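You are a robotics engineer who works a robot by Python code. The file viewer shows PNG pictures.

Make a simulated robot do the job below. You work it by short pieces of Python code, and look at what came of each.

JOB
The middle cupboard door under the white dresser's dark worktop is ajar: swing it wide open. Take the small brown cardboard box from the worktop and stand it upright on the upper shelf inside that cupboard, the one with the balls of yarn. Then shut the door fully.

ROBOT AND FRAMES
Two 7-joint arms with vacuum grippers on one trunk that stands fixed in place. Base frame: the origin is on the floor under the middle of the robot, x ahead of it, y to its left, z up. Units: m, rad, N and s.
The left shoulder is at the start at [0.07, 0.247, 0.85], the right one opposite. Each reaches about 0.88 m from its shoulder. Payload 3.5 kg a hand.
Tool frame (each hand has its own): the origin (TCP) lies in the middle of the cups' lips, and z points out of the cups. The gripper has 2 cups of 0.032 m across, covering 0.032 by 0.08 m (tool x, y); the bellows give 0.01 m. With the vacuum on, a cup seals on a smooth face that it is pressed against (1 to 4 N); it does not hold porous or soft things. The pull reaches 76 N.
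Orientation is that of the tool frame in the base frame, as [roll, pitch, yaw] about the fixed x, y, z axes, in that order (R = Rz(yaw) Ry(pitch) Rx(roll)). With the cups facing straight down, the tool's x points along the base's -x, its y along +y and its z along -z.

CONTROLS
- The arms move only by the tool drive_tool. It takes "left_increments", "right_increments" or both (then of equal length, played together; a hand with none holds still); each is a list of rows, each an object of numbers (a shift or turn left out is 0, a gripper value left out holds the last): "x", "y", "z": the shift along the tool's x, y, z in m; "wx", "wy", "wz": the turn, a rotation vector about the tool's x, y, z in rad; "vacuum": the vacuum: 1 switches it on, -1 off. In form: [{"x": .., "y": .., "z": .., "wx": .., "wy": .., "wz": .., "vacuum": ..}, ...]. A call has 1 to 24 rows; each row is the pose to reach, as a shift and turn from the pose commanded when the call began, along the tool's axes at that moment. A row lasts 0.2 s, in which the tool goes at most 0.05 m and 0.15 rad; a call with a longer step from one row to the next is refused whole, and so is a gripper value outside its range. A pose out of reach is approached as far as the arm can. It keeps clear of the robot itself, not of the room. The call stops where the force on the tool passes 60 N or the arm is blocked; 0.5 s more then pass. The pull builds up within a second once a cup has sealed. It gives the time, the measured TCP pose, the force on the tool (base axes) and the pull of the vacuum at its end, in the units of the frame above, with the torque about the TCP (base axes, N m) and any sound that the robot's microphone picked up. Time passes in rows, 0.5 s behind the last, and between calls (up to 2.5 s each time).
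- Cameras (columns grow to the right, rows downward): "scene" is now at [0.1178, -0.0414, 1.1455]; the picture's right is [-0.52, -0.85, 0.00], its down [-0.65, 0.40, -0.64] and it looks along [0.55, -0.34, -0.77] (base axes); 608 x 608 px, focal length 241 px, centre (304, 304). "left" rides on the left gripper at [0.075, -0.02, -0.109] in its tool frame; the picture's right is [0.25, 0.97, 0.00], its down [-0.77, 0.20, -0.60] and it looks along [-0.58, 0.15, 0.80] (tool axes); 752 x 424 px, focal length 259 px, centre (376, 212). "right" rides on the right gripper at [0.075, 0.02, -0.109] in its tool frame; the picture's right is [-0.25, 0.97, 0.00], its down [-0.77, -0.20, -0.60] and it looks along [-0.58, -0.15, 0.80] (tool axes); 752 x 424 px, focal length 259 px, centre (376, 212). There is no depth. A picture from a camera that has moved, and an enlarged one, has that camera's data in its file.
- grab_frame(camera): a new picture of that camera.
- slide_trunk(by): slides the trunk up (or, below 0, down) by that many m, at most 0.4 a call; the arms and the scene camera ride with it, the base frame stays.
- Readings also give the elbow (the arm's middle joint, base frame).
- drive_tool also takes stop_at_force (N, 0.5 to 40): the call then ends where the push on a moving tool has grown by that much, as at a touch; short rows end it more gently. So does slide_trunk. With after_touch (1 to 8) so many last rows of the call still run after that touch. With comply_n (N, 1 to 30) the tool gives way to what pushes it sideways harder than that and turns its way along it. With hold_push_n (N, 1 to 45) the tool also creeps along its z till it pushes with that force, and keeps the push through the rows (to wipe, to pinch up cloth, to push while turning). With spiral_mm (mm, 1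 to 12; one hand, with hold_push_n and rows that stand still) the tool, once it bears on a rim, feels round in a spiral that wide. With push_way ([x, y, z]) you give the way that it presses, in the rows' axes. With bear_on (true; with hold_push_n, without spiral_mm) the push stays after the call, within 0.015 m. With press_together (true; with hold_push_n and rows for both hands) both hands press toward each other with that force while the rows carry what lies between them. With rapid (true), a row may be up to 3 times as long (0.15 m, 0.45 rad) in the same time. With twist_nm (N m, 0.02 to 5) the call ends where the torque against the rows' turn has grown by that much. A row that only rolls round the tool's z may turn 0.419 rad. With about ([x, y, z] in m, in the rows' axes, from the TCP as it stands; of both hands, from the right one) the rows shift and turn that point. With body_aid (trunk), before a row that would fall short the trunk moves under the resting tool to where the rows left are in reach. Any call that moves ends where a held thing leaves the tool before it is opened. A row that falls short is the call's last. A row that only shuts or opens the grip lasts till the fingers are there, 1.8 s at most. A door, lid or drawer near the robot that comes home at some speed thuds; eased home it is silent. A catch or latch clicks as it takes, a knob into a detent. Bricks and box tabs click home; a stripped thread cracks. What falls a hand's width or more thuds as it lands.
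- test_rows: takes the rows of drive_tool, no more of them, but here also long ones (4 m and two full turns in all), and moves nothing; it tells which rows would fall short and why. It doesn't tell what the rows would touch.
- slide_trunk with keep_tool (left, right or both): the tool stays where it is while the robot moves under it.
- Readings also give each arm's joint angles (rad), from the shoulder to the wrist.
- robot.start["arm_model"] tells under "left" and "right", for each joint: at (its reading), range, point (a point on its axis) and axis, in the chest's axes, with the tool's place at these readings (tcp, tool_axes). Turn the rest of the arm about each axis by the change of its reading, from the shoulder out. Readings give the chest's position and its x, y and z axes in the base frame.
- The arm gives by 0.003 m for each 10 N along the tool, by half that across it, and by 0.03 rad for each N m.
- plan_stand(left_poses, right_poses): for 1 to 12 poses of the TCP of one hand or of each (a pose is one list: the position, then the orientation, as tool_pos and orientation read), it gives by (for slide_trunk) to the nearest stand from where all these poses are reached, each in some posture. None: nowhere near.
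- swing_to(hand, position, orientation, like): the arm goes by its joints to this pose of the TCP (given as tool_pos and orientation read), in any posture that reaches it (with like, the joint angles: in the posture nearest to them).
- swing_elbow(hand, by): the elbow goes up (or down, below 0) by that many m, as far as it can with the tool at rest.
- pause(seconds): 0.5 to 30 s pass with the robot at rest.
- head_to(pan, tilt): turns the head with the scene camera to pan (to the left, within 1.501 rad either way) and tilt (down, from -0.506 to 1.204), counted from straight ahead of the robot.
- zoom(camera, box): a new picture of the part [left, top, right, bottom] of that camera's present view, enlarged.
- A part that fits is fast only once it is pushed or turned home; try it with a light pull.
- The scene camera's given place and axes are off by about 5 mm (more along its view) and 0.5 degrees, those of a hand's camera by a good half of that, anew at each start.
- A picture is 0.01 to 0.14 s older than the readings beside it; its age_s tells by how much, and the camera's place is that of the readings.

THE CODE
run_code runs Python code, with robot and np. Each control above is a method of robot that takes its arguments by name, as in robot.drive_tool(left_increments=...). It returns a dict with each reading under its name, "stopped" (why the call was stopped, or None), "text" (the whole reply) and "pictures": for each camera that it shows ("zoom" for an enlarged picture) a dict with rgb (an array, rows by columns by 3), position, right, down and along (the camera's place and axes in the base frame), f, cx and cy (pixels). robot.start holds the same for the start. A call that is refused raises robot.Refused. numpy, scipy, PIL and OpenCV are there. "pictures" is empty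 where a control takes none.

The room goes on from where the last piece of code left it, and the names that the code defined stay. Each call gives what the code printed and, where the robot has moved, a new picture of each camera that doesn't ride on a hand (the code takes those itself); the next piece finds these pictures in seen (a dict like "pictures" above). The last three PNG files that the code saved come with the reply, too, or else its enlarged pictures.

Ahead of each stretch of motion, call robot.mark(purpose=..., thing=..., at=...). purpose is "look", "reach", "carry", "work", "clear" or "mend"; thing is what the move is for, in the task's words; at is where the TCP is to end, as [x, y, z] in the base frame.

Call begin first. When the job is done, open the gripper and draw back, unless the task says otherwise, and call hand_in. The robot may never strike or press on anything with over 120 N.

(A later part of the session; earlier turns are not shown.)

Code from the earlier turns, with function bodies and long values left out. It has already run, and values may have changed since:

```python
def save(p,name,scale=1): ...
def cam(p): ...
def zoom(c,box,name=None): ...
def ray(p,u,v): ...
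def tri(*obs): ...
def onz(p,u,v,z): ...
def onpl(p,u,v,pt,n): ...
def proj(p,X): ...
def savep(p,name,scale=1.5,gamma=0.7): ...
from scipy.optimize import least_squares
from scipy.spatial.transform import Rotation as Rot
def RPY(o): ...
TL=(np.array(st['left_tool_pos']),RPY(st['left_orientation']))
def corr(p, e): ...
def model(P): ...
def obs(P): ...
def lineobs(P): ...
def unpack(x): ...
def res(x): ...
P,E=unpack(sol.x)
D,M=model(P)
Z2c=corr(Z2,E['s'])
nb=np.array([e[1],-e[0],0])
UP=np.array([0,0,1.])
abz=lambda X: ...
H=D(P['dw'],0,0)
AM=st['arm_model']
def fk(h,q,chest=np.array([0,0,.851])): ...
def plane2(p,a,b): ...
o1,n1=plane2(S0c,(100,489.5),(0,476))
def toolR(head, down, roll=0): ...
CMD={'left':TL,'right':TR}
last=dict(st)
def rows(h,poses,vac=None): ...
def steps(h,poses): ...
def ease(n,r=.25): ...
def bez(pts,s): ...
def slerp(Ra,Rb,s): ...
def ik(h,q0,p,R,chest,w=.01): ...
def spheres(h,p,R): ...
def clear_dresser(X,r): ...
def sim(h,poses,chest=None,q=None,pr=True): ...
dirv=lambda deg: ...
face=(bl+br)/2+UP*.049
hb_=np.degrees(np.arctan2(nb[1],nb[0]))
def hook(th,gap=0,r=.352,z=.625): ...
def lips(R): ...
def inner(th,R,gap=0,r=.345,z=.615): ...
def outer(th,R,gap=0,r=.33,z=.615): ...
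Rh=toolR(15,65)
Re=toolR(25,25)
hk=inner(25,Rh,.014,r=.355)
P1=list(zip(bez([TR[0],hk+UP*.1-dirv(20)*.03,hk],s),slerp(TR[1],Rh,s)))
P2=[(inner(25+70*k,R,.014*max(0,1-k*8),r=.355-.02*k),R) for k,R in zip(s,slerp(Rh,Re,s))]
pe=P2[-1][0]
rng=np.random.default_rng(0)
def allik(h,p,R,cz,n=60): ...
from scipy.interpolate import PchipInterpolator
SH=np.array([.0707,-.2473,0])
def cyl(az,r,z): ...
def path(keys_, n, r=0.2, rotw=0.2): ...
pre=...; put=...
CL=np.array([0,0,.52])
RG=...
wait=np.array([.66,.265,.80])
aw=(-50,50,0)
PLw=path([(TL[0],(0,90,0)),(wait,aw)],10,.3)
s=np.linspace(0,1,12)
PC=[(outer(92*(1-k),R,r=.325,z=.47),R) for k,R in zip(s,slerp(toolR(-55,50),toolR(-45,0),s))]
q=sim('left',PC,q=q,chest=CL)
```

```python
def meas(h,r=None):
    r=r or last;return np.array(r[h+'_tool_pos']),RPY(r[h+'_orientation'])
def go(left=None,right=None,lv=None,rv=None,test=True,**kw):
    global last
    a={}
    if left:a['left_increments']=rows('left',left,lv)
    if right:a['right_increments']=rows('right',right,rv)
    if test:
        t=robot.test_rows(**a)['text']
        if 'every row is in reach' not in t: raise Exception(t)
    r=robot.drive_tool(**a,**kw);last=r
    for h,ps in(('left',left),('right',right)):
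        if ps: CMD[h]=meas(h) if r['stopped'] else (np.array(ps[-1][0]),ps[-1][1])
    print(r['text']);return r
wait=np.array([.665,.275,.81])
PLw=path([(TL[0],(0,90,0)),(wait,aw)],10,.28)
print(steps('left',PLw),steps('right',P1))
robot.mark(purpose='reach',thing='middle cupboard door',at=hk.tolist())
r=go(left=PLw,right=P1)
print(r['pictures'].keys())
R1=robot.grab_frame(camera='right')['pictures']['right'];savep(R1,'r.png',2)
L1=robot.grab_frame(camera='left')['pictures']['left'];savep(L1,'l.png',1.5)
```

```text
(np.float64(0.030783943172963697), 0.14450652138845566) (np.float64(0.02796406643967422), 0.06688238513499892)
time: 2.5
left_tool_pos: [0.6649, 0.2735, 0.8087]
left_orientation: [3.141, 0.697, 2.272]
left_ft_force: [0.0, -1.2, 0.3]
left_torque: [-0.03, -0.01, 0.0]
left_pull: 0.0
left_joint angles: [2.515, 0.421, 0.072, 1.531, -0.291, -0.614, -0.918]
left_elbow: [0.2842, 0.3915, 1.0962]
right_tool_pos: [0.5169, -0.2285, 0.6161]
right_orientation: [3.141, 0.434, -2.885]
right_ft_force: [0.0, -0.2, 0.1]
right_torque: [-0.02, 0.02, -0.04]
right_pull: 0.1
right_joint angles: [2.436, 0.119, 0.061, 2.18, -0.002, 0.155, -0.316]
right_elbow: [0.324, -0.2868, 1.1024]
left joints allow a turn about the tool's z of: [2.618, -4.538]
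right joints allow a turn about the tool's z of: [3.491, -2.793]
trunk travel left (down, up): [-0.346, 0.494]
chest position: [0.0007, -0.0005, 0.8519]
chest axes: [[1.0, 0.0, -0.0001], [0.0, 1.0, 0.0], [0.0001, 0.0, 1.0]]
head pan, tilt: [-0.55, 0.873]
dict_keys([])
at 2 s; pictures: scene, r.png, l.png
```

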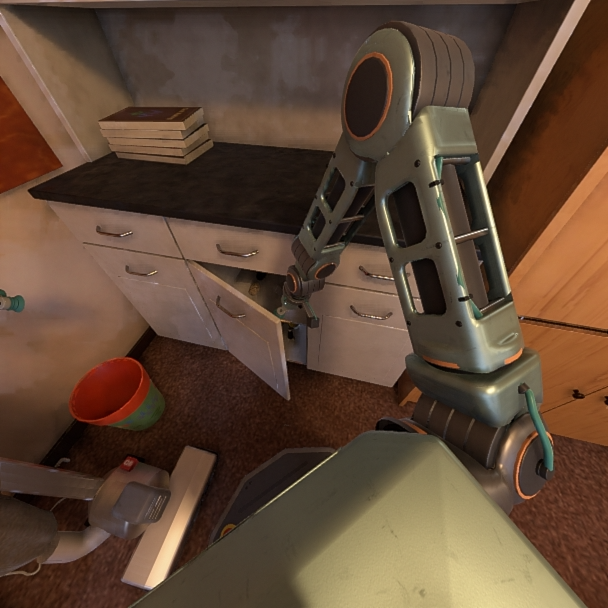

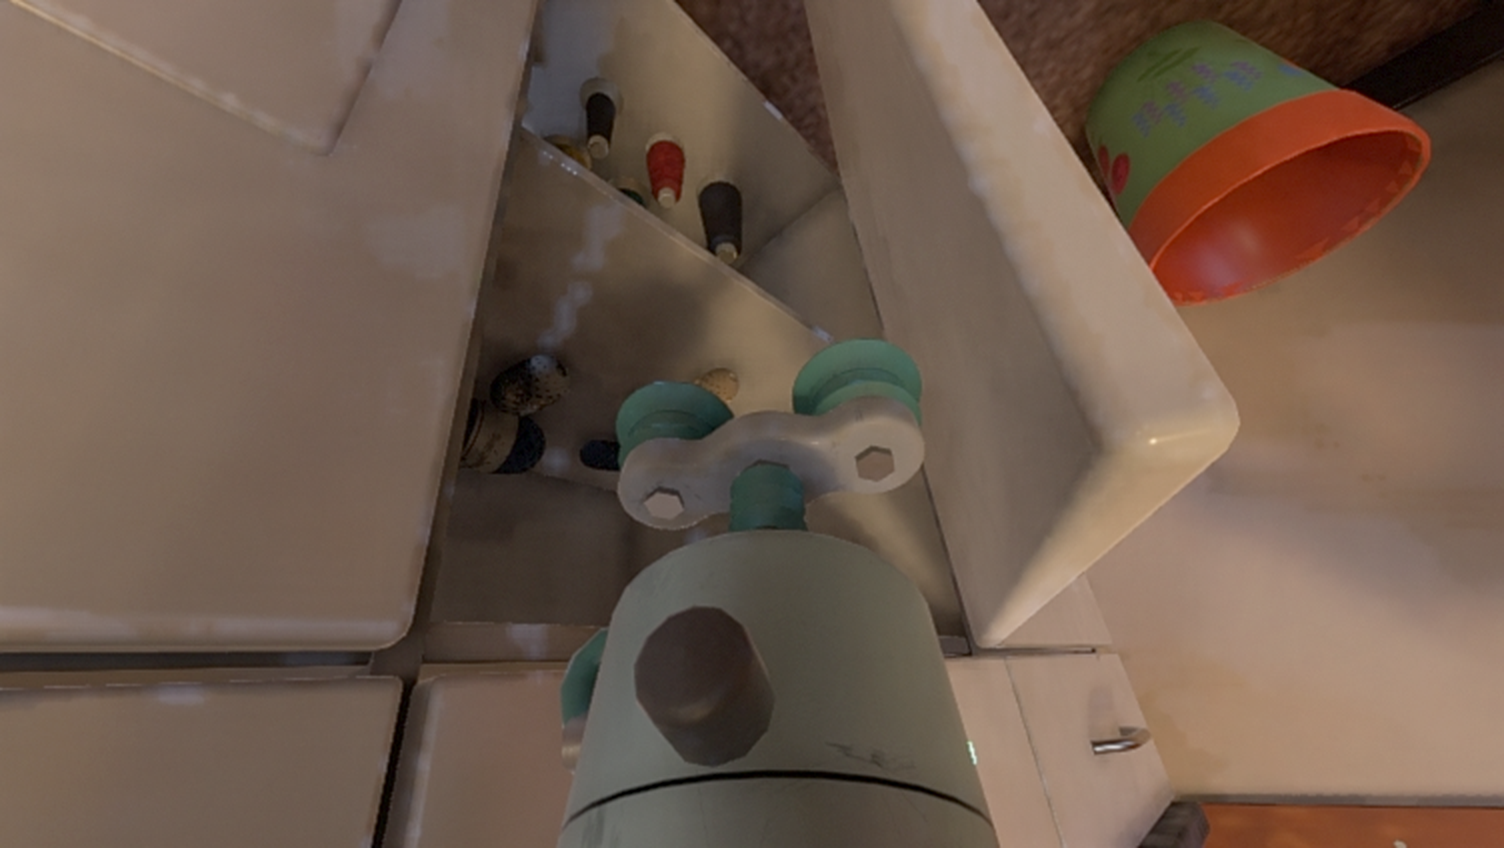

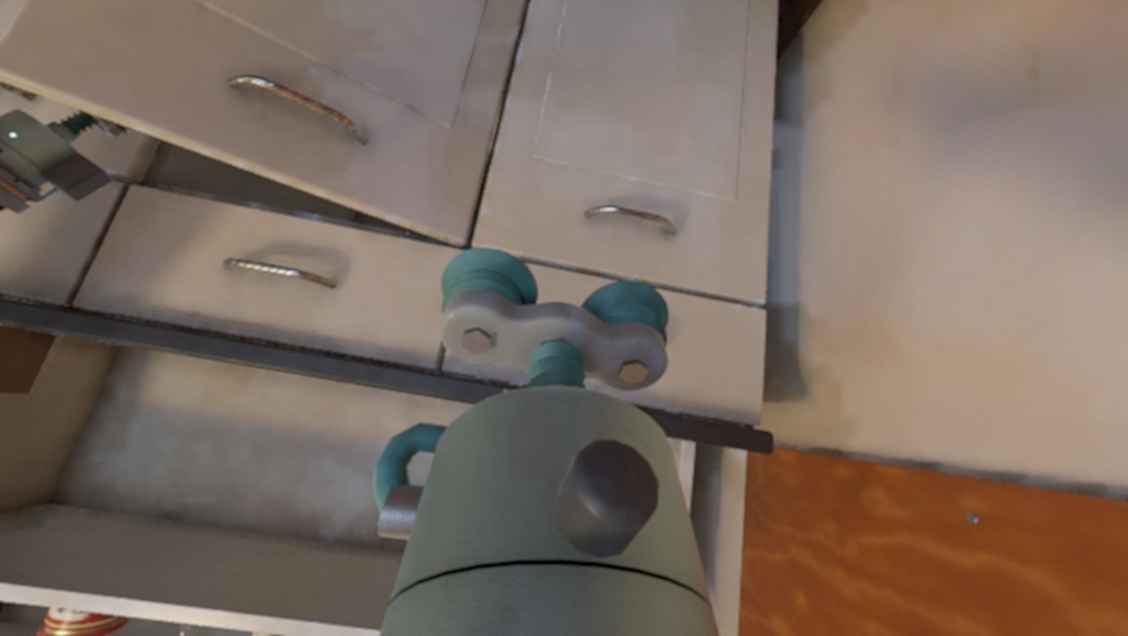

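```python
def sweep(th,gap=0):
    k=(th-25)/73;R=slerp(Rh,Re,k);return inner(th,R,gap,r=.355-.025*k),R
s=ease(18,.3)
P2=[sweep(25+61*k,.014*max(0,1-k*8)) for k in s]
P2b=[sweep(t) for t in np.linspace(88,98,6)]
print(robot.test_rows(right_increments=rows('right',P2+P2b))['text'])
robot.mark(purpose='work',thing='middle cupboard door',at=P2b[-1][0].tolist())
r=go(right=P2)
if not r['stopped'] and np.linalg.norm(r['right_ft_force'])<10:
    r=go(right=P2b,stop_at_force=7)
R2=robot.grab_frame(camera='right')['pictures']['right'];savep(R2,'r.png',1.5)
L2=robot.grab_frame(camera='left')['pictures']['left'];savep(L2,'l.png',1.5)
S2=robot.grab_frame(camera='scene')['pictures']['scene'];savep(S2,'s.png',2)
```

```text
every row is in reach
time: 6.7
left_tool_pos: [0.6647, 0.2734, 0.8088]
left_orientation: [3.141, 0.697, 2.274]
left_ft_force: [0.6, 0.7, -0.8]
left_torque: [0.02, 0.04, -0.03]
left_pull: 0.0
left_joint angles: [2.517, 0.421, 0.072, 1.531, -0.291, -0.614, -0.916]
left_elbow: [0.2881, 0.3911, 1.0979]
right_tool_pos: [0.545, 0.151, 0.6139]
right_orientation: [3.126, 1.02, -2.746]
right_ft_force: [-0.4, 0.2, 0.0]
right_torque: [0.0, -0.02, 0.01]
right_pull: 0.2
right_joint angles: [1.878, -0.244, 1.016, 1.717, 0.864, 0.81, -0.044]
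right_elbow: [0.4016, -0.1349, 0.9383]
right joints allow a turn about the tool's z of: [6.283, -0.524]
trunk travel left (down, up): [-0.346, 0.494]
chest position: [-0.0003, 0.0004, 0.849]
chest axes: [[1.0, 0.0, 0.0], [0.0, 1.0, -0.0002], [0.0, 0.0002, 1.0]]
head pan, tilt: [-0.55, 0.873]
time: 10.3
left_tool_pos: [0.6647, 0.2734, 0.8086]
left_orientation: [3.141, 0.697, 2.274]
left_ft_force: [-0.6, -0.3, 0.1]
left_torque: [-0.01, 0.0, 0.02]
left_pull: 0.1
left_joint angles: [2.517, 0.421, 0.072, 1.532, -0.291, -0.613, -0.916]
left_elbow: [0.2884, 0.3913, 1.0962]
right_tool_pos: [0.6011, 0.2066, 0.6145]
right_orientation: [3.138, 1.127, -2.713]
right_ft_force: [-0.5, 0.7, -0.1]
right_torque: [0.0, -0.02, 0.0]
right_pull: 0.0
right_joint angles: [1.721, -0.274, 1.049, 1.41, 0.627, 0.838, -0.438]
right_elbow: [0.4051, -0.1254, 0.8879]
right joints allow a turn about the tool's z of: [4.014, -0.524]
trunk travel left (down, up): [-0.346, 0.494]
chest position: [-0.0002, 0.0006, 0.8511]
chest axes: [[1.0, 0.0, -0.0001], [0.0, 1.0, -0.0002], [0.0001, 0.0002, 1.0]]
head pan, tilt: [-0.55, 0.873]
at 10 s; pictures: scene, r.png, l.png, s.png
```

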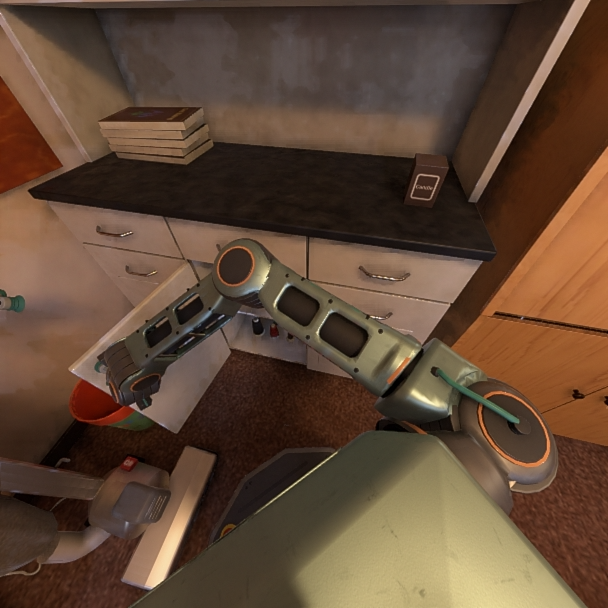

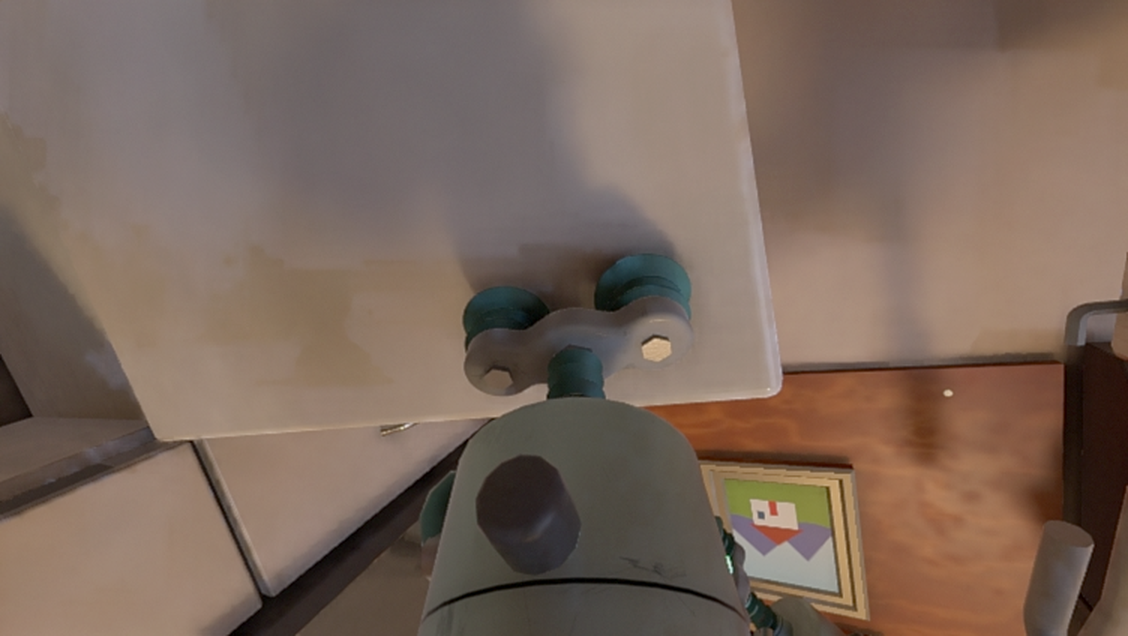

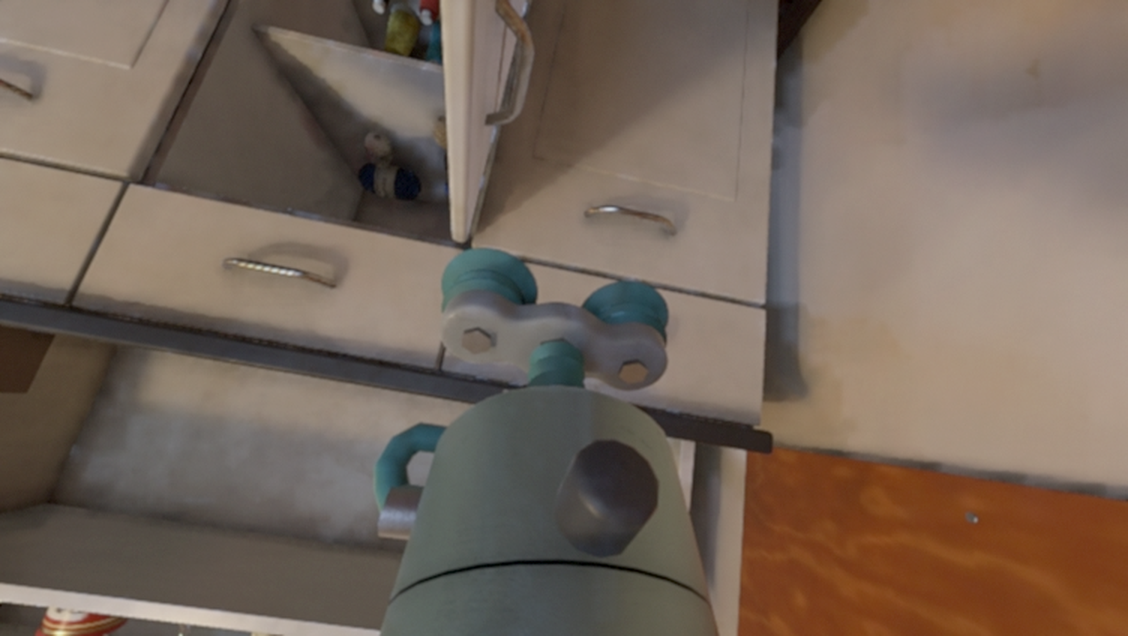

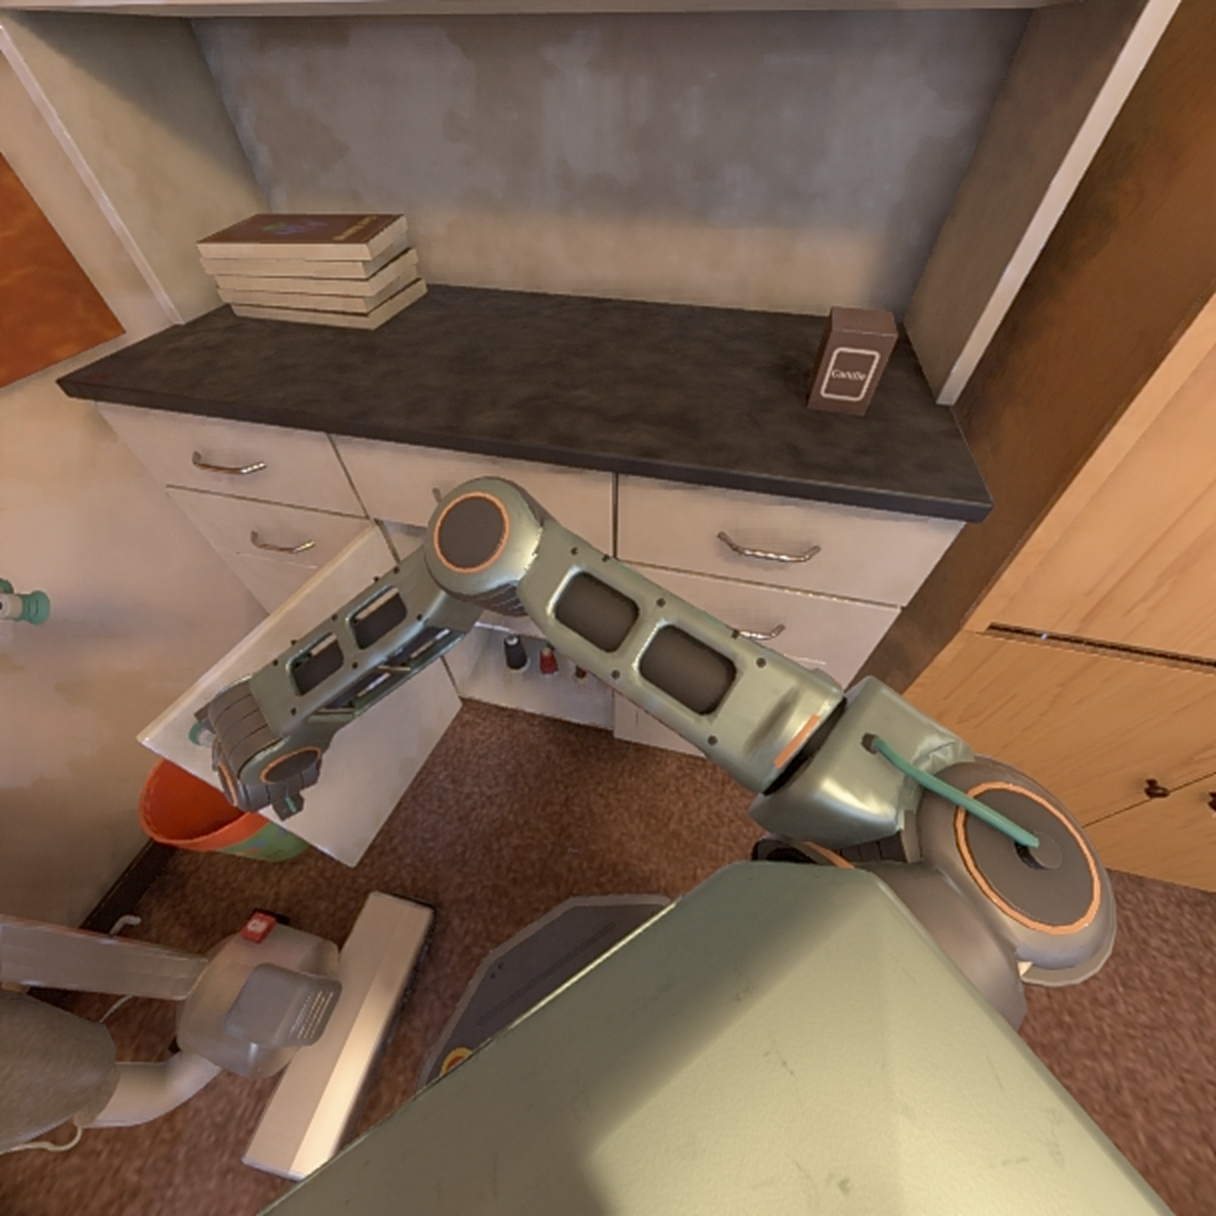

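```python
S2c=corr(S2,E['s']);R2c=corr(R2,E['r']);L2c=corr(L2,E['l']);R1c=corr(R1,E['r'])
c=onz(S2c,136/2,737/2,P['zt']);print(c,225-np.degrees(np.arctan2(*(c-H)[1::-1])),np.linalg.norm((c-H)[:2]))
print('inner corner',tri((S2c,145/2,743/2),(R2c,779/1.5,394/1.5)))
print('vac grip top ray',[onz(R2c,1068/1.5,535/1.5,z) for z in(.75,.8,.85)], onpl(R2c,1068/1.5,535/1.5,o1,n1))
# shelf edge from two planes
oa,na=plane2(R1c,(560/2,163/2),(820/2,333/2));ob,nb2=plane2(L2c,(262/1.5,31/1.5),(440/1.5,67/1.5))
print('shelf',abz(onpl(L2c,262/1.5,31/1.5,oa,na)),abz(onpl(L2c,440/1.5,67/1.5,oa,na)))
print('speckled',abz(tri((R1c,530/2,384/2),(L2c,378/1.5,147/1.5))[0]))
roll=108;RG=toolR(hb_,0,roll);pre=face-nb*.05+UP*.008
P3=path([(CMD['right'][0],(25,25,0)),(cyl(24,.565,.76),(21,18,roll*.35)),(cyl(5,.525,.9),(3,7,roll*.75)),(cyl(-20,.50,.915),(-24,1,roll)),(pre,(hb_,0,roll))],24,.12)
print(steps('right',P3));q=sim('right',P3+[(face,RG)])
print(robot.test_rows(right_increments=rows('right',P3))['text'])
P4=path([(face,(hb_,0,roll)),(face+UP*.03-nb*.01,(hb_,0,roll)),(cyl(-10,.51,.925),(-14,0,roll)),(cyl(18,.51,.90),(12,0,roll))],8)
print(robot.test_rows(right_increments=rows('right',P3[1::2]+[(face,RG)]+P4))['text'])
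```

```text
[0.5893 0.2751 0.6548] 98.17387211962722 0.393356170511208
inner corner (array([0.5731, 0.2634, 0.6586]), [0.0012, 0.0012])
vac grip top ray [array([0.5506, 0.3697, 0.75  ]), array([0.5747, 0.4342, 0.8   ]), array([0.5987, 0.4988, 0.85  ])] [0.6686 0.6863 0.9952]
shelf [-0.1737  0.0484  0.3743] [0.0813 0.0584 0.3553]
speckled [-0.0732  0.2605  0.3899]
(np.float64(0.04426902705442449), 0.15985104715515844)
[0.601 0.195 0.621] [ 1.74 -0.23  1.05  1.47  0.62  0.86 -0.42] err 0.000 elbow [ 0.41 -0.14  0.89] clr 0.251
[0.598 0.171 0.636] [ 1.76 -0.16  1.09  1.57  0.64  0.9  -0.36] err 0.000 elbow [ 0.41 -0.16  0.9 ] clr 0.237
[0.595 0.136 0.658] [ 1.78 -0.04  1.13  1.7   0.67  0.95 -0.28] err 0.000 elbow [ 0.42 -0.2   0.91] clr 0.215
[0.592 0.099 0.681] [ 1.8   0.08  1.18  1.83  0.71  0.99 -0.19] err 0.000 elbow [ 0.42 -0.24  0.92] clr 0.192
[0.589 0.063 0.705] [ 1.82  0.19  1.22  1.93  0.74  1.02 -0.1 ] err 0.000 elbow [ 0.42 -0.29  0.93] clr 0.170
[0.588 0.027 0.729] [ 1.84  0.3   1.26  2.03  0.77  1.03 -0.  ] err 0.000 elbow [ 0.41 -0.32  0.94] clr 0.147
[ 0.587 -0.007  0.753] [1.86 0.41 1.3  2.1  0.8  1.02 0.09] err 0.000 elbow [ 0.4  -0.36  0.94] clr 0.125
[ 0.587 -0.041  0.778] [1.89 0.51 1.34 2.16 0.83 1.01 0.2 ] err 0.000 elbow [ 0.38 -0.4   0.95] clr 0.104
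[ 0.588 -0.07   0.806] [1.92 0.59 1.38 2.2  0.89 0.99 0.35] err 0.000 elbow [ 0.37 -0.42  0.95] clr 0.103
[ 0.59  -0.098  0.834] [1.97 0.65 1.42 2.22 0.98 0.98 0.54] err 0.000 elbow [ 0.35 -0.44  0.96] clr 0.085
[ 0.591 -0.127  0.861] [2.01 0.69 1.44 2.24 1.06 0.97 0.73] err 0.000 elbow [ 0.34 -0.45  0.97] clr 0.067
[ 0.593 -0.157  0.883] [2.05 0.74 1.46 2.24 1.14 0.96 0.91] err 0.000 elbow [ 0.32 -0.46  0.98] clr 0.049
[ 0.594 -0.193  0.898] [2.08 0.79 1.47 2.25 1.2  0.97 1.07] err 0.000 elbow [ 0.31 -0.48  0.98] clr 0.034
[ 0.592 -0.232  0.904] [2.09 0.86 1.46 2.27 1.24 1.   1.2 ] err 0.000 elbow [ 0.29 -0.5   0.97] clr 0.022
[ 0.586 -0.271  0.908] [2.1  0.93 1.45 2.29 1.31 1.03 1.36] err 0.000 elbow [ 0.28 -0.51  0.97] clr 0.021
[ 0.576 -0.31   0.911] [2.13 0.98 1.44 2.31 1.4  1.05 1.53] err 0.001 elbow [ 0.26 -0.53  0.97] clr 0.024
[ 0.565 -0.35   0.913] [2.2  1.04 1.36 2.33 1.47 1.07 1.69] err 0.001 elbow [ 0.24 -0.54  0.97] clr 0.027
[ 0.551 -0.391  0.915] [2.39 1.06 1.12 2.34 1.47 1.08 1.83] err 0.002 elbow [ 0.21 -0.54  0.99] clr 0.029
[ 0.535 -0.432  0.915] [2.62 1.03 0.81 2.35 1.47 1.08 1.96] err 0.002 elbow [ 0.19 -0.54  1.02] clr 0.029
[ 0.513 -0.47   0.913] [2.81 0.94 0.51 2.36 1.47 1.07 2.14] err 0.001 elbow [ 0.17 -0.52  1.05] clr 0.027
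[ 0.487 -0.506  0.91 ] [2.92 0.82 0.27 2.39 1.47 1.06 2.32] err 0.001 elbow [ 0.15 -0.5   1.09] clr 0.024
[ 0.46  -0.537  0.907] [2.96 0.71 0.09 2.41 1.47 1.05 2.48] err 0.001 elbow [ 0.15 -0.48  1.11] clr 0.021
[ 0.441 -0.557  0.904] [ 2.97  0.65 -0.02  2.42  1.47  1.05  2.58] err 0.000 elbow [ 0.15 -0.46  1.13] clr 0.018
[ 0.433 -0.566  0.902] [ 2.96  0.62 -0.06  2.42  1.47  1.05  2.63] err 0.000 elbow [ 0.15 -0.46  1.13] clr 0.016
[ 0.466 -0.603  0.894] [ 2.97  0.59 -0.23  2.26  0.98  1.08  2.24] err 0.003 elbow [ 0.15 -0.45  1.13] clr 0.008
right hand would fall short: row 22 (row 22: joint 1, 5 at its end (1 is at the shoulder); short by 0.009 m and 0.017 rad; another posture of the arm reaches the last pose; with body_aid the robot looks for a place from which the rows are in reach)
every row is in reach
at 10 s; pictures: scene
```

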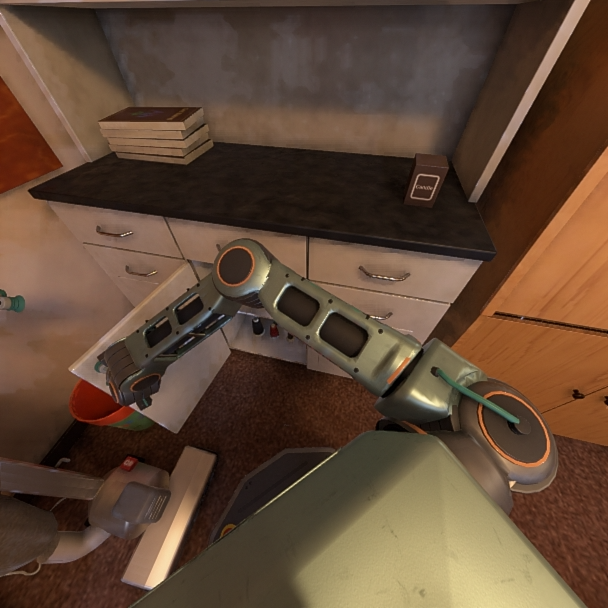

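```python
ch=np.array(last['chest position']);q0=np.array(last['right_joint angles'])
for az,rr,z in[(5,.52,.92),(0,.52,.93),(-8,.52,.93)]:
    pm=cyl(az,rr,z);Rm=toolR(az-1,0,roll)
    qm,e=ik('right',np.array([2.85,-.08,.1,2.3,.2,1.0,2.15]),pm,Rm,ch,w=.002);print(az,qm,e)
    for t in np.linspace(0,1,11):
        p,R,pts,_=fk('right',q0+t*(qm-q0),ch)
        print(np.round(p,3),np.round(abz(p),3),'clr %.3f'%min(clear_dresser(*s) for s in spheres('right',p,R)),'door %.3f'%((p-H)@dirv(315-98)-.018+(lips(R)@dirv(315-98)).min()),np.round(pts[3],2))
    sim('right',path([(pm,(az-1,0,roll)),(cyl(-22,.5,.92),(-26,0,roll)),(pre,(hb_,0,roll))],6),q=qm)
```

```text
5 [ 2.8678 -0.0498  0.0931  2.3055  0.063   1.0101  1.9611] 2.4863298952911816e-05
[0.601 0.208 0.615] [ 0.213 -0.333  0.615] clr 0.260 door -0.001 [ 0.4  -0.12  0.89]
[0.614 0.183 0.64 ] [ 0.204 -0.307  0.64 ] clr 0.235 door 0.004 [ 0.4  -0.13  0.92]
[0.625 0.153 0.666] [ 0.191 -0.278  0.666] clr 0.207 door 0.013 [ 0.4  -0.14  0.96]
[0.635 0.118 0.693] [ 0.173 -0.245  0.693] clr 0.176 door 0.025 [ 0.38 -0.15  1.  ]
[0.644 0.077 0.721] [ 0.151 -0.211  0.721] clr 0.144 door 0.043 [ 0.37 -0.16  1.03]
[0.649 0.034 0.752] [ 0.123 -0.177  0.752] clr 0.113 door 0.065 [ 0.35 -0.17  1.06]
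[ 0.649 -0.013  0.786] [ 0.091 -0.143  0.786] clr 0.083 door 0.093 [ 0.33 -0.18  1.09]
[ 0.644 -0.061  0.82 ] [ 0.053 -0.113  0.82 ] clr 0.075 door 0.127 [ 0.3  -0.19  1.12]
[ 0.632 -0.109  0.855] [ 0.01  -0.087  0.855] clr 0.054 door 0.167 [ 0.27 -0.2   1.15]
[ 0.614 -0.157  0.889] [-0.036 -0.066  0.889] clr 0.041 door 0.213 [ 0.23 -0.21  1.17]
[ 0.589 -0.202  0.92 ] [-0.086 -0.052  0.92 ] clr 0.051 door 0.256 [ 0.2  -0.23  1.19]
[ 0.586 -0.245  0.92 ] [ 2.87 -0.02  0.03  2.32  0.09  1.01  1.97] err 0.000 elbow [ 0.19 -0.24  1.19] clr 0.037
[ 0.571 -0.325  0.92 ] [ 2.89  0.02 -0.1   2.35  0.17  1.02  2.04] err 0.000 elbow [ 0.19 -0.26  1.19] clr 0.034
[ 0.547 -0.402  0.92 ] [ 2.89  0.03 -0.22  2.36  0.29  1.02  2.16] err 0.000 elbow [ 0.19 -0.26  1.19] clr 0.034
[ 0.513 -0.475  0.918] [ 2.87  0.03 -0.34  2.37  0.44  1.01  2.33] err 0.001 elbow [ 0.19 -0.27  1.19] clr 0.032
[ 0.463 -0.537  0.908] [ 2.81  0.02 -0.47  2.41  0.59  1.02  2.54] err 0.001 elbow [ 0.21 -0.27  1.18] clr 0.022
[ 0.433 -0.566  0.902] [ 2.76  0.01 -0.54  2.43  0.67  1.03  2.67] err 0.000 elbow [ 0.23 -0.27  1.17] clr 0.016
0 [ 2.8899 -0.0054  0.0227  2.2979  0.0732  0.9774  1.9455] 2.519611364448002e-05
[0.601 0.208 0.615] [ 0.213 -0.333  0.615] clr 0.260 door -0.001 [ 0.4  -0.12  0.89]
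[0.617 0.179 0.64 ] [ 0.203 -0.301  0.64 ] clr 0.229 door 0.004 [ 0.4  -0.13  0.92]
[0.632 0.143 0.665] [ 0.189 -0.266  0.665] clr 0.195 door 0.012 [ 0.4  -0.15  0.96]
[0.645 0.103 0.693] [ 0.17  -0.228  0.693] clr 0.159 door 0.026 [ 0.38 -0.16  1.  ]
[0.656 0.057 0.724] [ 0.145 -0.188  0.724] clr 0.122 door 0.044 [ 0.37 -0.17  1.03]
[0.662 0.008 0.757] [ 0.115 -0.149  0.757] clr 0.086 door 0.068 [ 0.35 -0.18  1.07]
[ 0.662 -0.043  0.793] [ 0.078 -0.113  0.793] clr 0.053 door 0.099 [ 0.32 -0.19  1.1 ]
[ 0.656 -0.096  0.83 ] [ 0.036 -0.08   0.83 ] clr 0.042 door 0.137 [ 0.3  -0.21  1.13]
[ 0.642 -0.149  0.866] [-0.011 -0.053  0.866] clr 0.020 door 0.182 [ 0.26 -0.22  1.15]
[ 0.62 -0.2   0.9 ] [-0.062 -0.032  0.9  ] clr 0.020 door 0.233 [ 0.23 -0.23  1.17]
[ 0.591 -0.247  0.93 ] [-0.116 -0.019  0.93 ] clr 0.045 door 0.280 [ 0.19 -0.24  1.19]
[ 0.585 -0.285  0.929] [ 2.9   0.01 -0.03  2.31  0.11  0.98  1.97] err 0.000 elbow [ 0.19 -0.25  1.19] clr 0.043
[ 0.566 -0.355  0.926] [ 2.9   0.03 -0.14  2.34  0.21  1.    2.06] err 0.000 elbow [ 0.18 -0.26  1.19] clr 0.039
[ 0.54  -0.422  0.921] [ 2.89  0.04 -0.25  2.36  0.33  1.01  2.2 ] err 0.000 elbow [ 0.19 -0.27  1.19] clr 0.035
[ 0.505 -0.485  0.915] [ 2.86  0.02 -0.36  2.38  0.47  1.02  2.37] err 0.001 elbow [ 0.2  -0.27  1.19] clr 0.029
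[ 0.459 -0.54   0.907] [ 2.8   0.02 -0.47  2.41  0.6   1.03  2.56] err 0.001 elbow [ 0.21 -0.27  1.18] clr 0.021
[ 0.433 -0.566  0.902] [ 2.76  0.02 -0.54  2.43  0.67  1.03  2.67] err 0.000 elbow [ 0.23 -0.27  1.17] clr 0.016
-8 [ 2.8938  0.053  -0.094   2.2974  0.0951  0.9774  1.9358] 2.8062219942303648e-05
[0.601 0.208 0.615] [ 0.213 -0.333  0.615] clr 0.260 door -0.001 [ 0.4  -0.12  0.89]
[0.622 0.171 0.637] [ 0.201 -0.293  0.637] clr 0.221 door 0.004 [ 0.4  -0.14  0.92]
[0.641 0.128 0.662] [ 0.185 -0.249  0.662] clr 0.179 door 0.014 [ 0.4  -0.15  0.96]
[0.658 0.08  0.69 ] [ 0.162 -0.203  0.69 ] clr 0.134 door 0.028 [ 0.39 -0.16  1.  ]
[0.671 0.026 0.722] [ 0.133 -0.155  0.722] clr 0.089 door 0.050 [ 0.37 -0.18  1.03]
[ 0.678 -0.032  0.758] [ 0.097 -0.11   0.758] clr 0.047 door 0.078 [ 0.35 -0.19  1.07]
[ 0.677 -0.092  0.795] [ 0.054 -0.068  0.795] clr 0.009 door 0.115 [ 0.33 -0.21  1.1 ]
[ 0.667 -0.153  0.833] [ 0.005 -0.031  0.833] clr -0.005 door 0.160 [ 0.3  -0.22  1.13]
[ 0.649 -0.212  0.87 ] [-0.051 -0.003  0.87 ] clr -0.016 door 0.212 [ 0.26 -0.24  1.15]
[ 0.621 -0.268  0.903] [-0.11   0.017  0.903] clr 0.016 door 0.272 [ 0.23 -0.25  1.17]
[ 0.586 -0.32   0.93 ] [-0.171  0.029  0.93 ] clr 0.044 door 0.325 [ 0.19 -0.27  1.19]
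[ 0.575 -0.348  0.928] [ 2.9   0.05 -0.13  2.32  0.15  0.99  1.99] err 0.000 elbow [ 0.19 -0.27  1.19] clr 0.042
[ 0.552 -0.401  0.923] [ 2.9   0.04 -0.21  2.35  0.27  1.01  2.13] err 0.000 elbow [ 0.19 -0.27  1.19] clr 0.037
[ 0.524 -0.452  0.918] [ 2.88  0.03 -0.3   2.37  0.4   1.02  2.28] err 0.001 elbow [ 0.19 -0.26  1.19] clr 0.032
[ 0.491 -0.5    0.912] [ 2.84  0.01 -0.39  2.4   0.52  1.02  2.44] err 0.001 elbow [ 0.2  -0.26  1.18] clr 0.026
[ 0.454 -0.544  0.906] [ 2.79  0.01 -0.49  2.42  0.62  1.03  2.59] err 0.001 elbow [ 0.22 -0.26  1.18] clr 0.020
[ 0.433 -0.566  0.902] [ 2.76  0.01 -0.54  2.43  0.67  1.03  2.67] err 0.000 elbow [ 0.23 -0.27  1.17] clr 0.016
at 10 s; pictures: none, as the robot has not moved
```

```python
pm=cyl(8,.515,.922);Rm=toolR(7,0,roll)
qm,e=ik('right',np.array([2.85,-.14,.1,2.3,.1,1.0,2.05]),pm,Rm,ch,w=.002);print(qm,e)
robot.mark(purpose='reach',thing='small brown cardboard box',at=face.tolist())
r=robot.swing_to(hand='right',position=pm.tolist(),orientation=Rot.from_matrix(Rm).as_euler('xyz').tolist(),like=qm.tolist());last=r;print(r['text'])
print(meas('right')[0]-pm,Rot.from_matrix(meas('right')[1].T@Rm).as_rotvec())
if not r['stopped'] and np.abs(np.array(r['right_joint angles'])-qm).max()<.35:
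    CMD['right']=(pm,Rm)
    pre=face-nb*.045+UP*.01
    P3=path([(pm,(7,0,roll)),(cyl(-20,.503,.918),(-24,0,roll)),(pre,(hb_,0,roll))],14,.25)
    print(steps('right',P3))
    r=go(right=P3)
    R3=robot.grab_frame(camera='right')['pictures']['right'];savep(R3,'r.png',2)
    Z9=zoom('scene',[340,120,540,320]);savep(Z9,'z1.png',1.5)
```

```text
[ 2.8916 -0.107   0.111   2.3206  0.0232  1.0095  1.9802] 1.12831932462869e-05
time: 13.1
left_tool_pos: [0.6648, 0.2733, 0.8086]
left_orientation: [3.141, 0.697, 2.274]
left_ft_force: [-0.5, -0.1, 0.4]
left_torque: [0.02, 0.03, 0.0]
left_pull: 0.1
left_joint angles: [2.517, 0.421, 0.072, 1.532, -0.291, -0.614, -0.916]
left_elbow: [0.2884, 0.3913, 1.0962]
right_tool_pos: [0.5804, -0.1757, 0.921]
right_orientation: [1.573, -0.318, 1.691]
right_ft_force: [0.0, -0.6, 0.4]
right_torque: [-0.02, -0.06, -0.01]
right_pull: 0.0
right_joint angles: [2.892, -0.08, 0.14, 2.321, 0.066, 1.005, 1.988]
right_elbow: [0.1874, -0.2131, 1.1864]
trunk travel left (down, up): [-0.346, 0.494]
chest position: [-0.0002, 0.0005, 0.851]
chest axes: [[1.0, 0.0, -0.0002], [0.0, 1.0, -0.0001], [0.0002, 0.0001, 1.0]]
head pan, tilt: [-0.55, 0.873]
[-0.0003 -0.0001 -0.001 ] [-0.0016  0.0019 -0.0038]
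(np.float64(0.03911398834234804), 0.09236955793302723)
time: 16.3
left_tool_pos: [0.6645, 0.273, 0.8092]
left_orientation: [3.141, 0.697, 2.274]
left_ft_force: [1.4, 0.0, -0.7]
left_torque: [0.01, -0.01, -0.01]
left_pull: 0.1
left_joint angles: [2.517, 0.421, 0.072, 1.531, -0.291, -0.614, -0.916]
left_elbow: [0.2871, 0.3877, 1.0974]
right_tool_pos: [0.4344, -0.5692, 0.9046]
right_orientation: [1.572, -0.316, 0.728]
right_ft_force: [0.0, 0.2, -0.2]
right_torque: [0.01, 0.02, 0.0]
right_pull: 0.1
right_joint angles: [2.787, 0.045, -0.522, 2.414, 0.675, 1.023, 2.63]
right_elbow: [0.2207, -0.2761, 1.1728]
right joints allow a turn about the tool's z of: [0.349, -5.585]
trunk travel left (down, up): [-0.346, 0.494]
chest position: [-0.0002, -0.0004, 0.8499]
chest axes: [[1.0, 0.0, 0.0003], [0.0, 1.0, 0.0003], [-0.0003, -0.0003, 1.0]]
head pan, tilt: [-0.55, 0.873]
at 16 s; pictures: scene, r.png, z1.png
```

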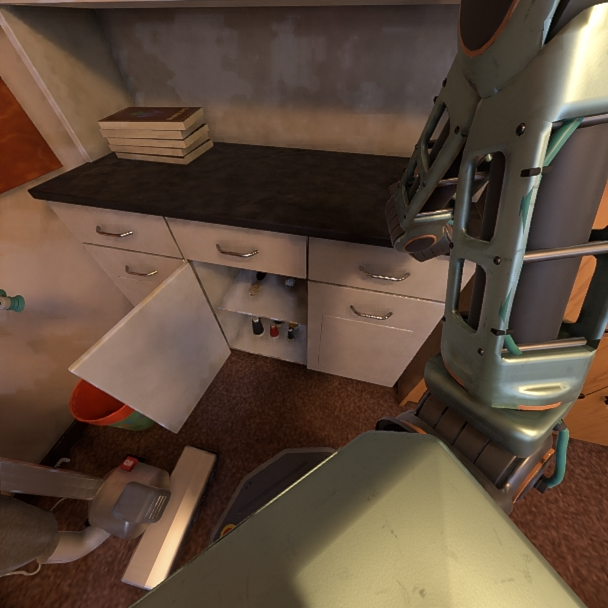

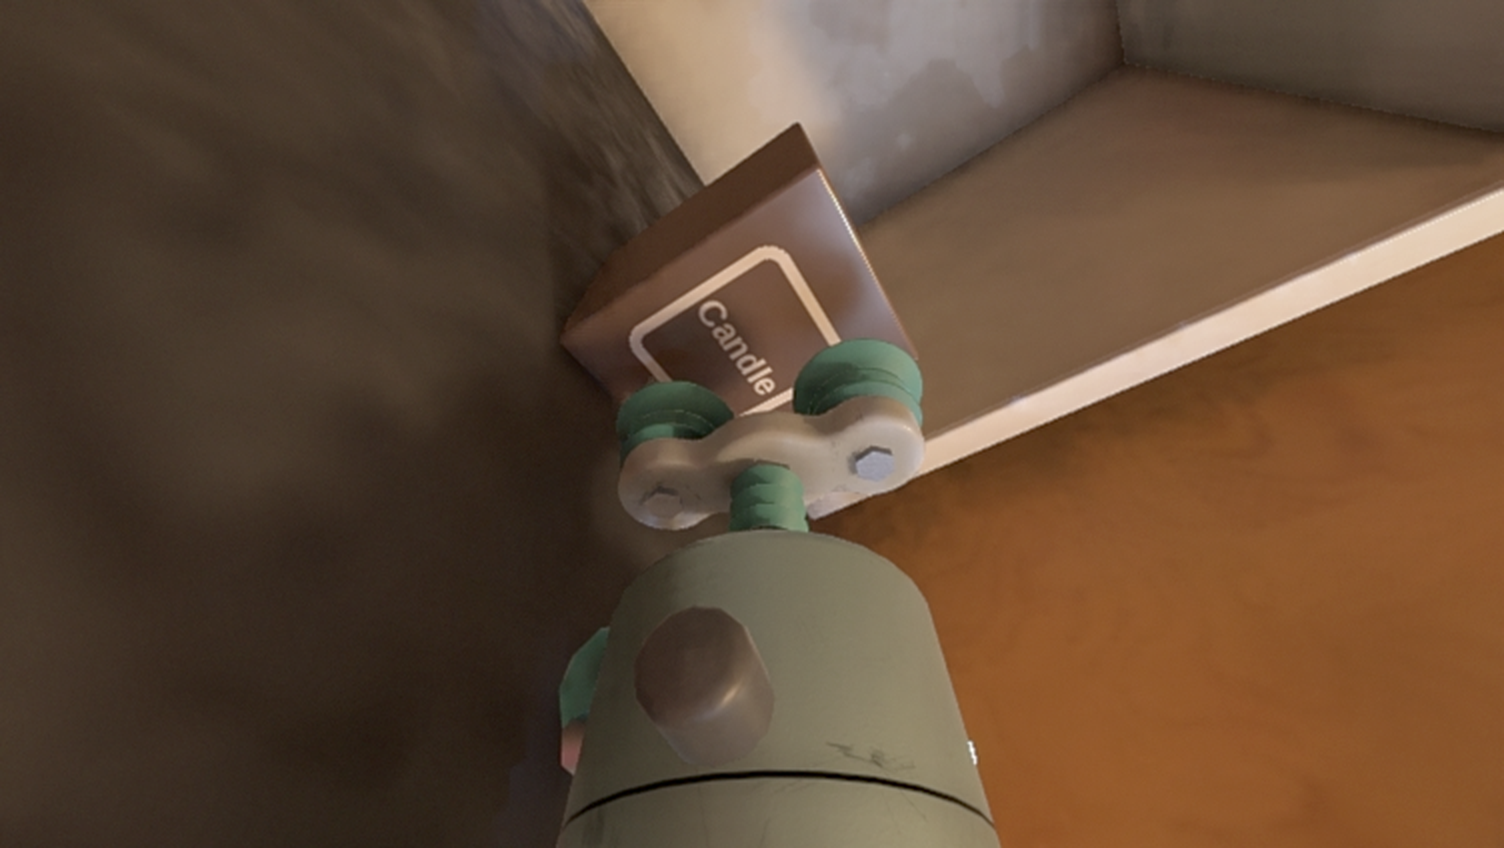

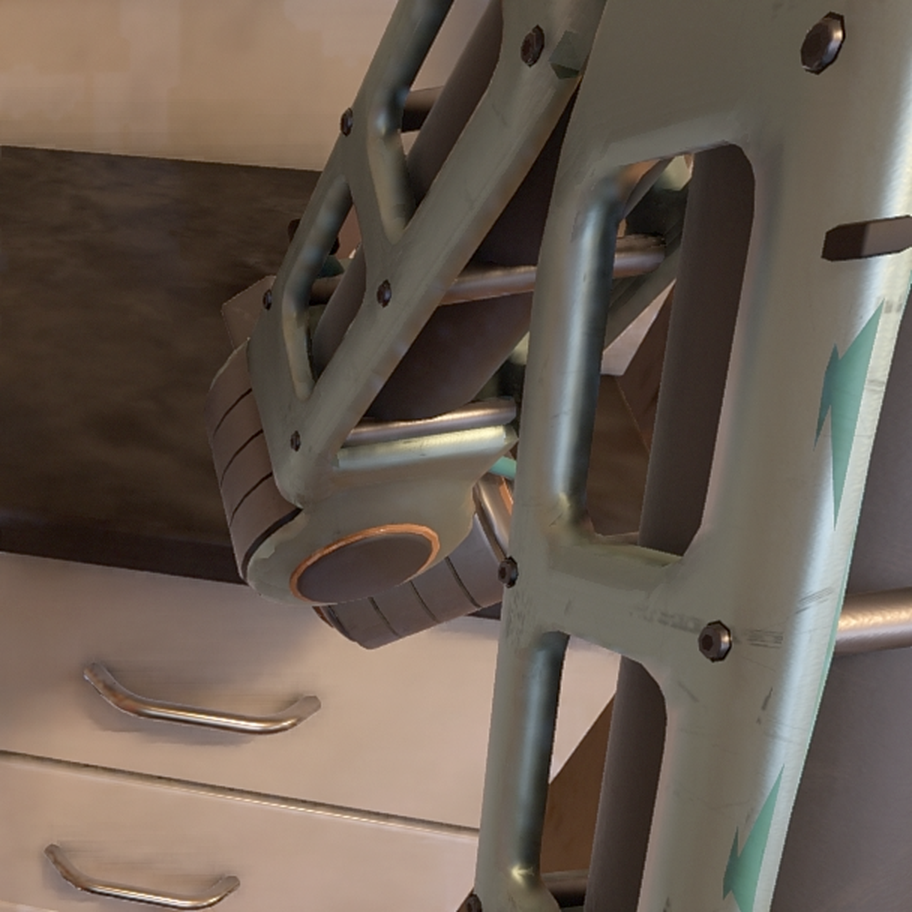

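```python
R3c=corr(R3,E['r'])
print('bl',tri((Z2c,118,374),(R3c,561/2,342/2)))
print('tl',tri((Z2c,185,175),(R3c,819/2,165/2)))
print('tr',tri((Z2c,350,191),(R3c,919/2,356/2)))
print('tlb',tri((Z2c,182,116),(R3c,799/2,121/2)))
def bx(x):
    c=np.array(x[:3]);n=dirv(x[3]);l=dirv(x[3]+90);w,d,h=x[4:7]
    return lambda i,j,k:c+l*w/2*i+n*d*j+UP*h*k
def rb(x):
    B=bx(x);r=[];Zc=corr(Z2c,np.r_[0,0,0,x[7:9],0])
    for ijk,uv in[((1,0,0),(118,374)),((-1,0,0),(265,394)),((1,0,1),(185,175)),((-1,0,1),(351,191)),((-1,1,1),(336,129)),((1,1,1),(182,116))]:r+=list((proj(Zc,B(*ijk))-uv)/1.5)
    for ijk,uv in[((1,0,0),(560,342)),((1,0,1),(819,165)),((-1,0,1),(919,356)),((1,1,1),(799,121))]:r+=list((proj(R3c,B(*ijk))-np.array(uv)/2)/1.)
    return np.r_[r,x[7:9]/.004,(x[2]-P['zw'])/.004]
sb=least_squares(rb,np.r_[face[:2],.845,hb_,.071,.078,.094,0,0]);print(sb.x,np.round(sb.fun,1))
Z10=zoom('scene',[180,240,330,390]);savep(Z10,'z1.png',2)
```

```text
bl (array([ 0.4841, -0.5693,  0.8526]), [0.0016, 0.0016])
tl (array([ 0.4827, -0.5674,  0.9438]), [0.0003, 0.0003])
tr (array([ 0.4354, -0.6168,  0.9434]), [0.0008, 0.0008])
tlb (array([ 0.533 , -0.6224,  0.9443]), [0.0009, 0.0009])
[  0.4613  -0.5985   0.8501 -47.6004   0.0693   0.0764   0.0935   0.002    0.0029] [ 0.9  0.9 -0.5  0.3  0.2 -1.1  0.1 -0.5 -0.9  0.6  0.4 -0.3  0.2 -1.3 -0.1 -0.1  0.2  1.5 -0.8  0.   0.5  0.7  1.2]
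at 16 s; pictures: z1.png
```

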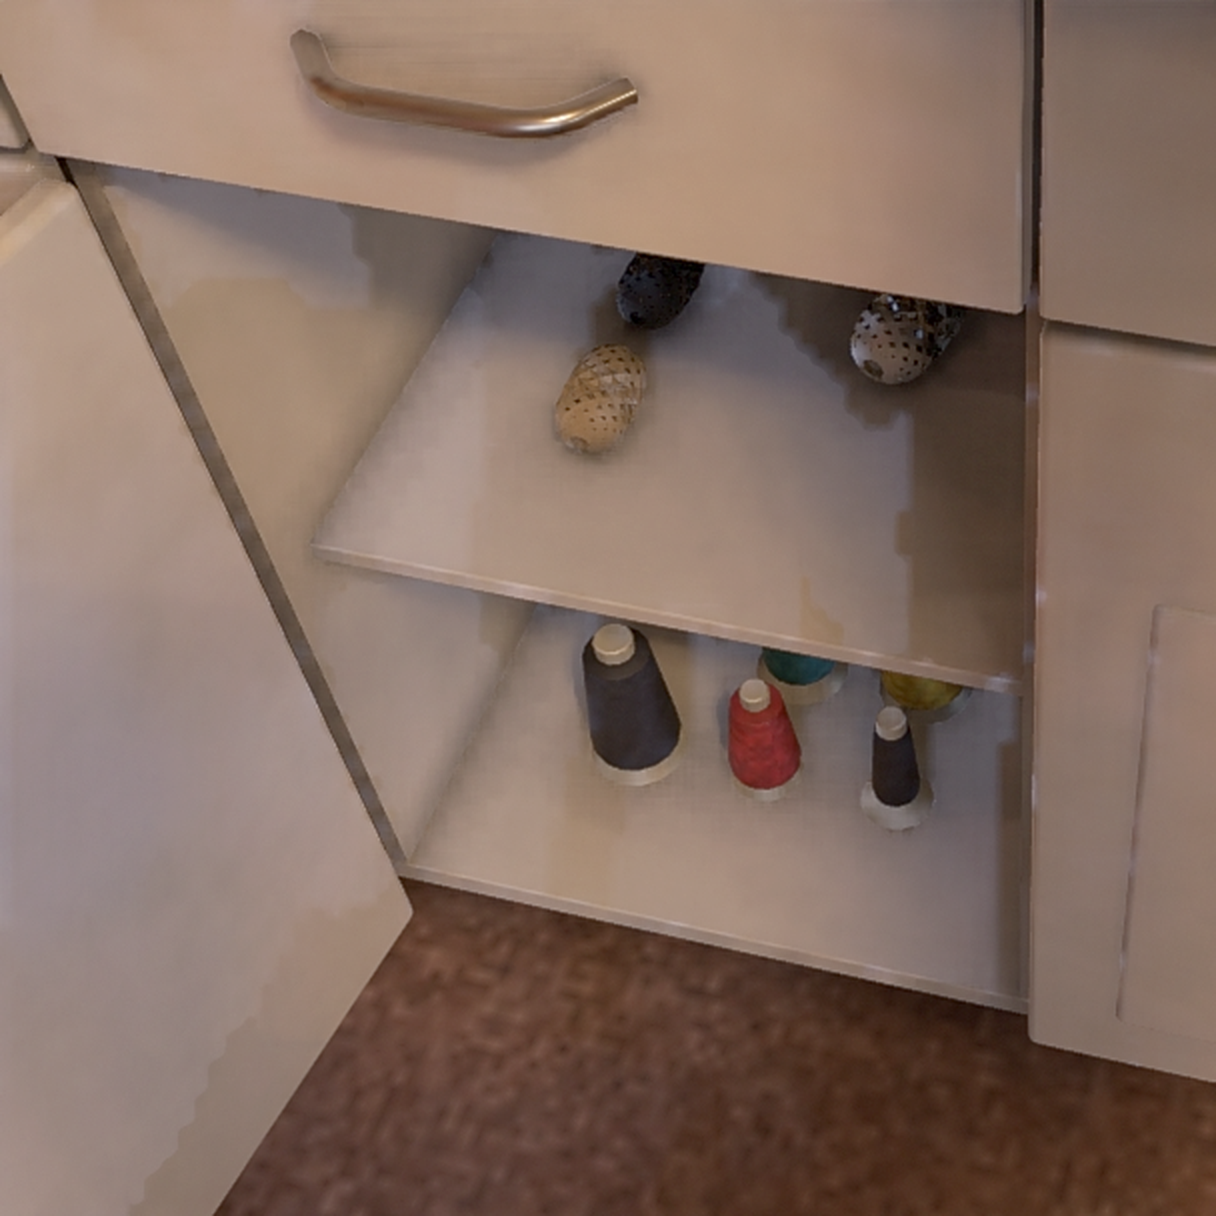

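```python
hb_=-47.3;nb=dirv(hb_);face=np.array([.4605,-.597,.8985]);RG=toolR(hb_,0,roll)
p0=CMD['right'][0];print((face-p0)@nb,(face-p0)@dirv(hb_+90))
PG=[(face-nb*.032+UP*.004,RG),(face-nb*.021+UP*.001,RG),(face-nb*.012,RG),(face-nb*.006,RG),(face-nb*.002,RG),(face+nb*.001,RG),(face+nb*.0035,RG),(face+nb*.005,RG),(face+nb*.005,RG)]
robot.mark(purpose='reach',thing='small brown cardboard box',at=PG[-1][0].tolist())
r=go(right=PG,rv={1:1})
R4=robot.grab_frame(camera='right');print(R4.get('right_pull'));R4=R4['pictures']['right'];savep(R4,'r.png',2)
```

```text
0.03663203774465954 -0.0009636261511999358
time: 18.2
left_tool_pos: [0.6647, 0.2737, 0.8086]
left_orientation: [3.141, 0.697, 2.274]
left_ft_force: [-0.8, 0.0, -0.7]
left_torque: [-0.04, -0.01, -0.02]
left_pull: 0.0
left_joint angles: [2.517, 0.421, 0.072, 1.532, -0.291, -0.613, -0.916]
left_elbow: [0.2879, 0.388, 1.0995]
right_tool_pos: [0.4643, -0.6007, 0.8972]
right_orientation: [1.571, -0.318, 0.744]
right_ft_force: [-0.8, 0.0, -1.5]
right_torque: [-0.05, -0.01, 0.03]
right_pull: 75.6
right_joint angles: [2.759, 0.124, -0.595, 2.281, 0.447, 1.023, 2.393]
right_elbow: [0.2241, -0.309, 1.1686]
right joints allow a turn about the tool's z of: [0.698, -6.283]
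trunk travel left (down, up): [-0.346, 0.494]
chest position: [0.0005, -0.0008, 0.8499]
chest axes: [[1.0, 0.0, 0.0], [0.0, 1.0, -0.0005], [0.0, 0.0005, 1.0]]
head pan, tilt: [-0.55, 0.873]
None
at 18 s; pictures: scene, r.png
```

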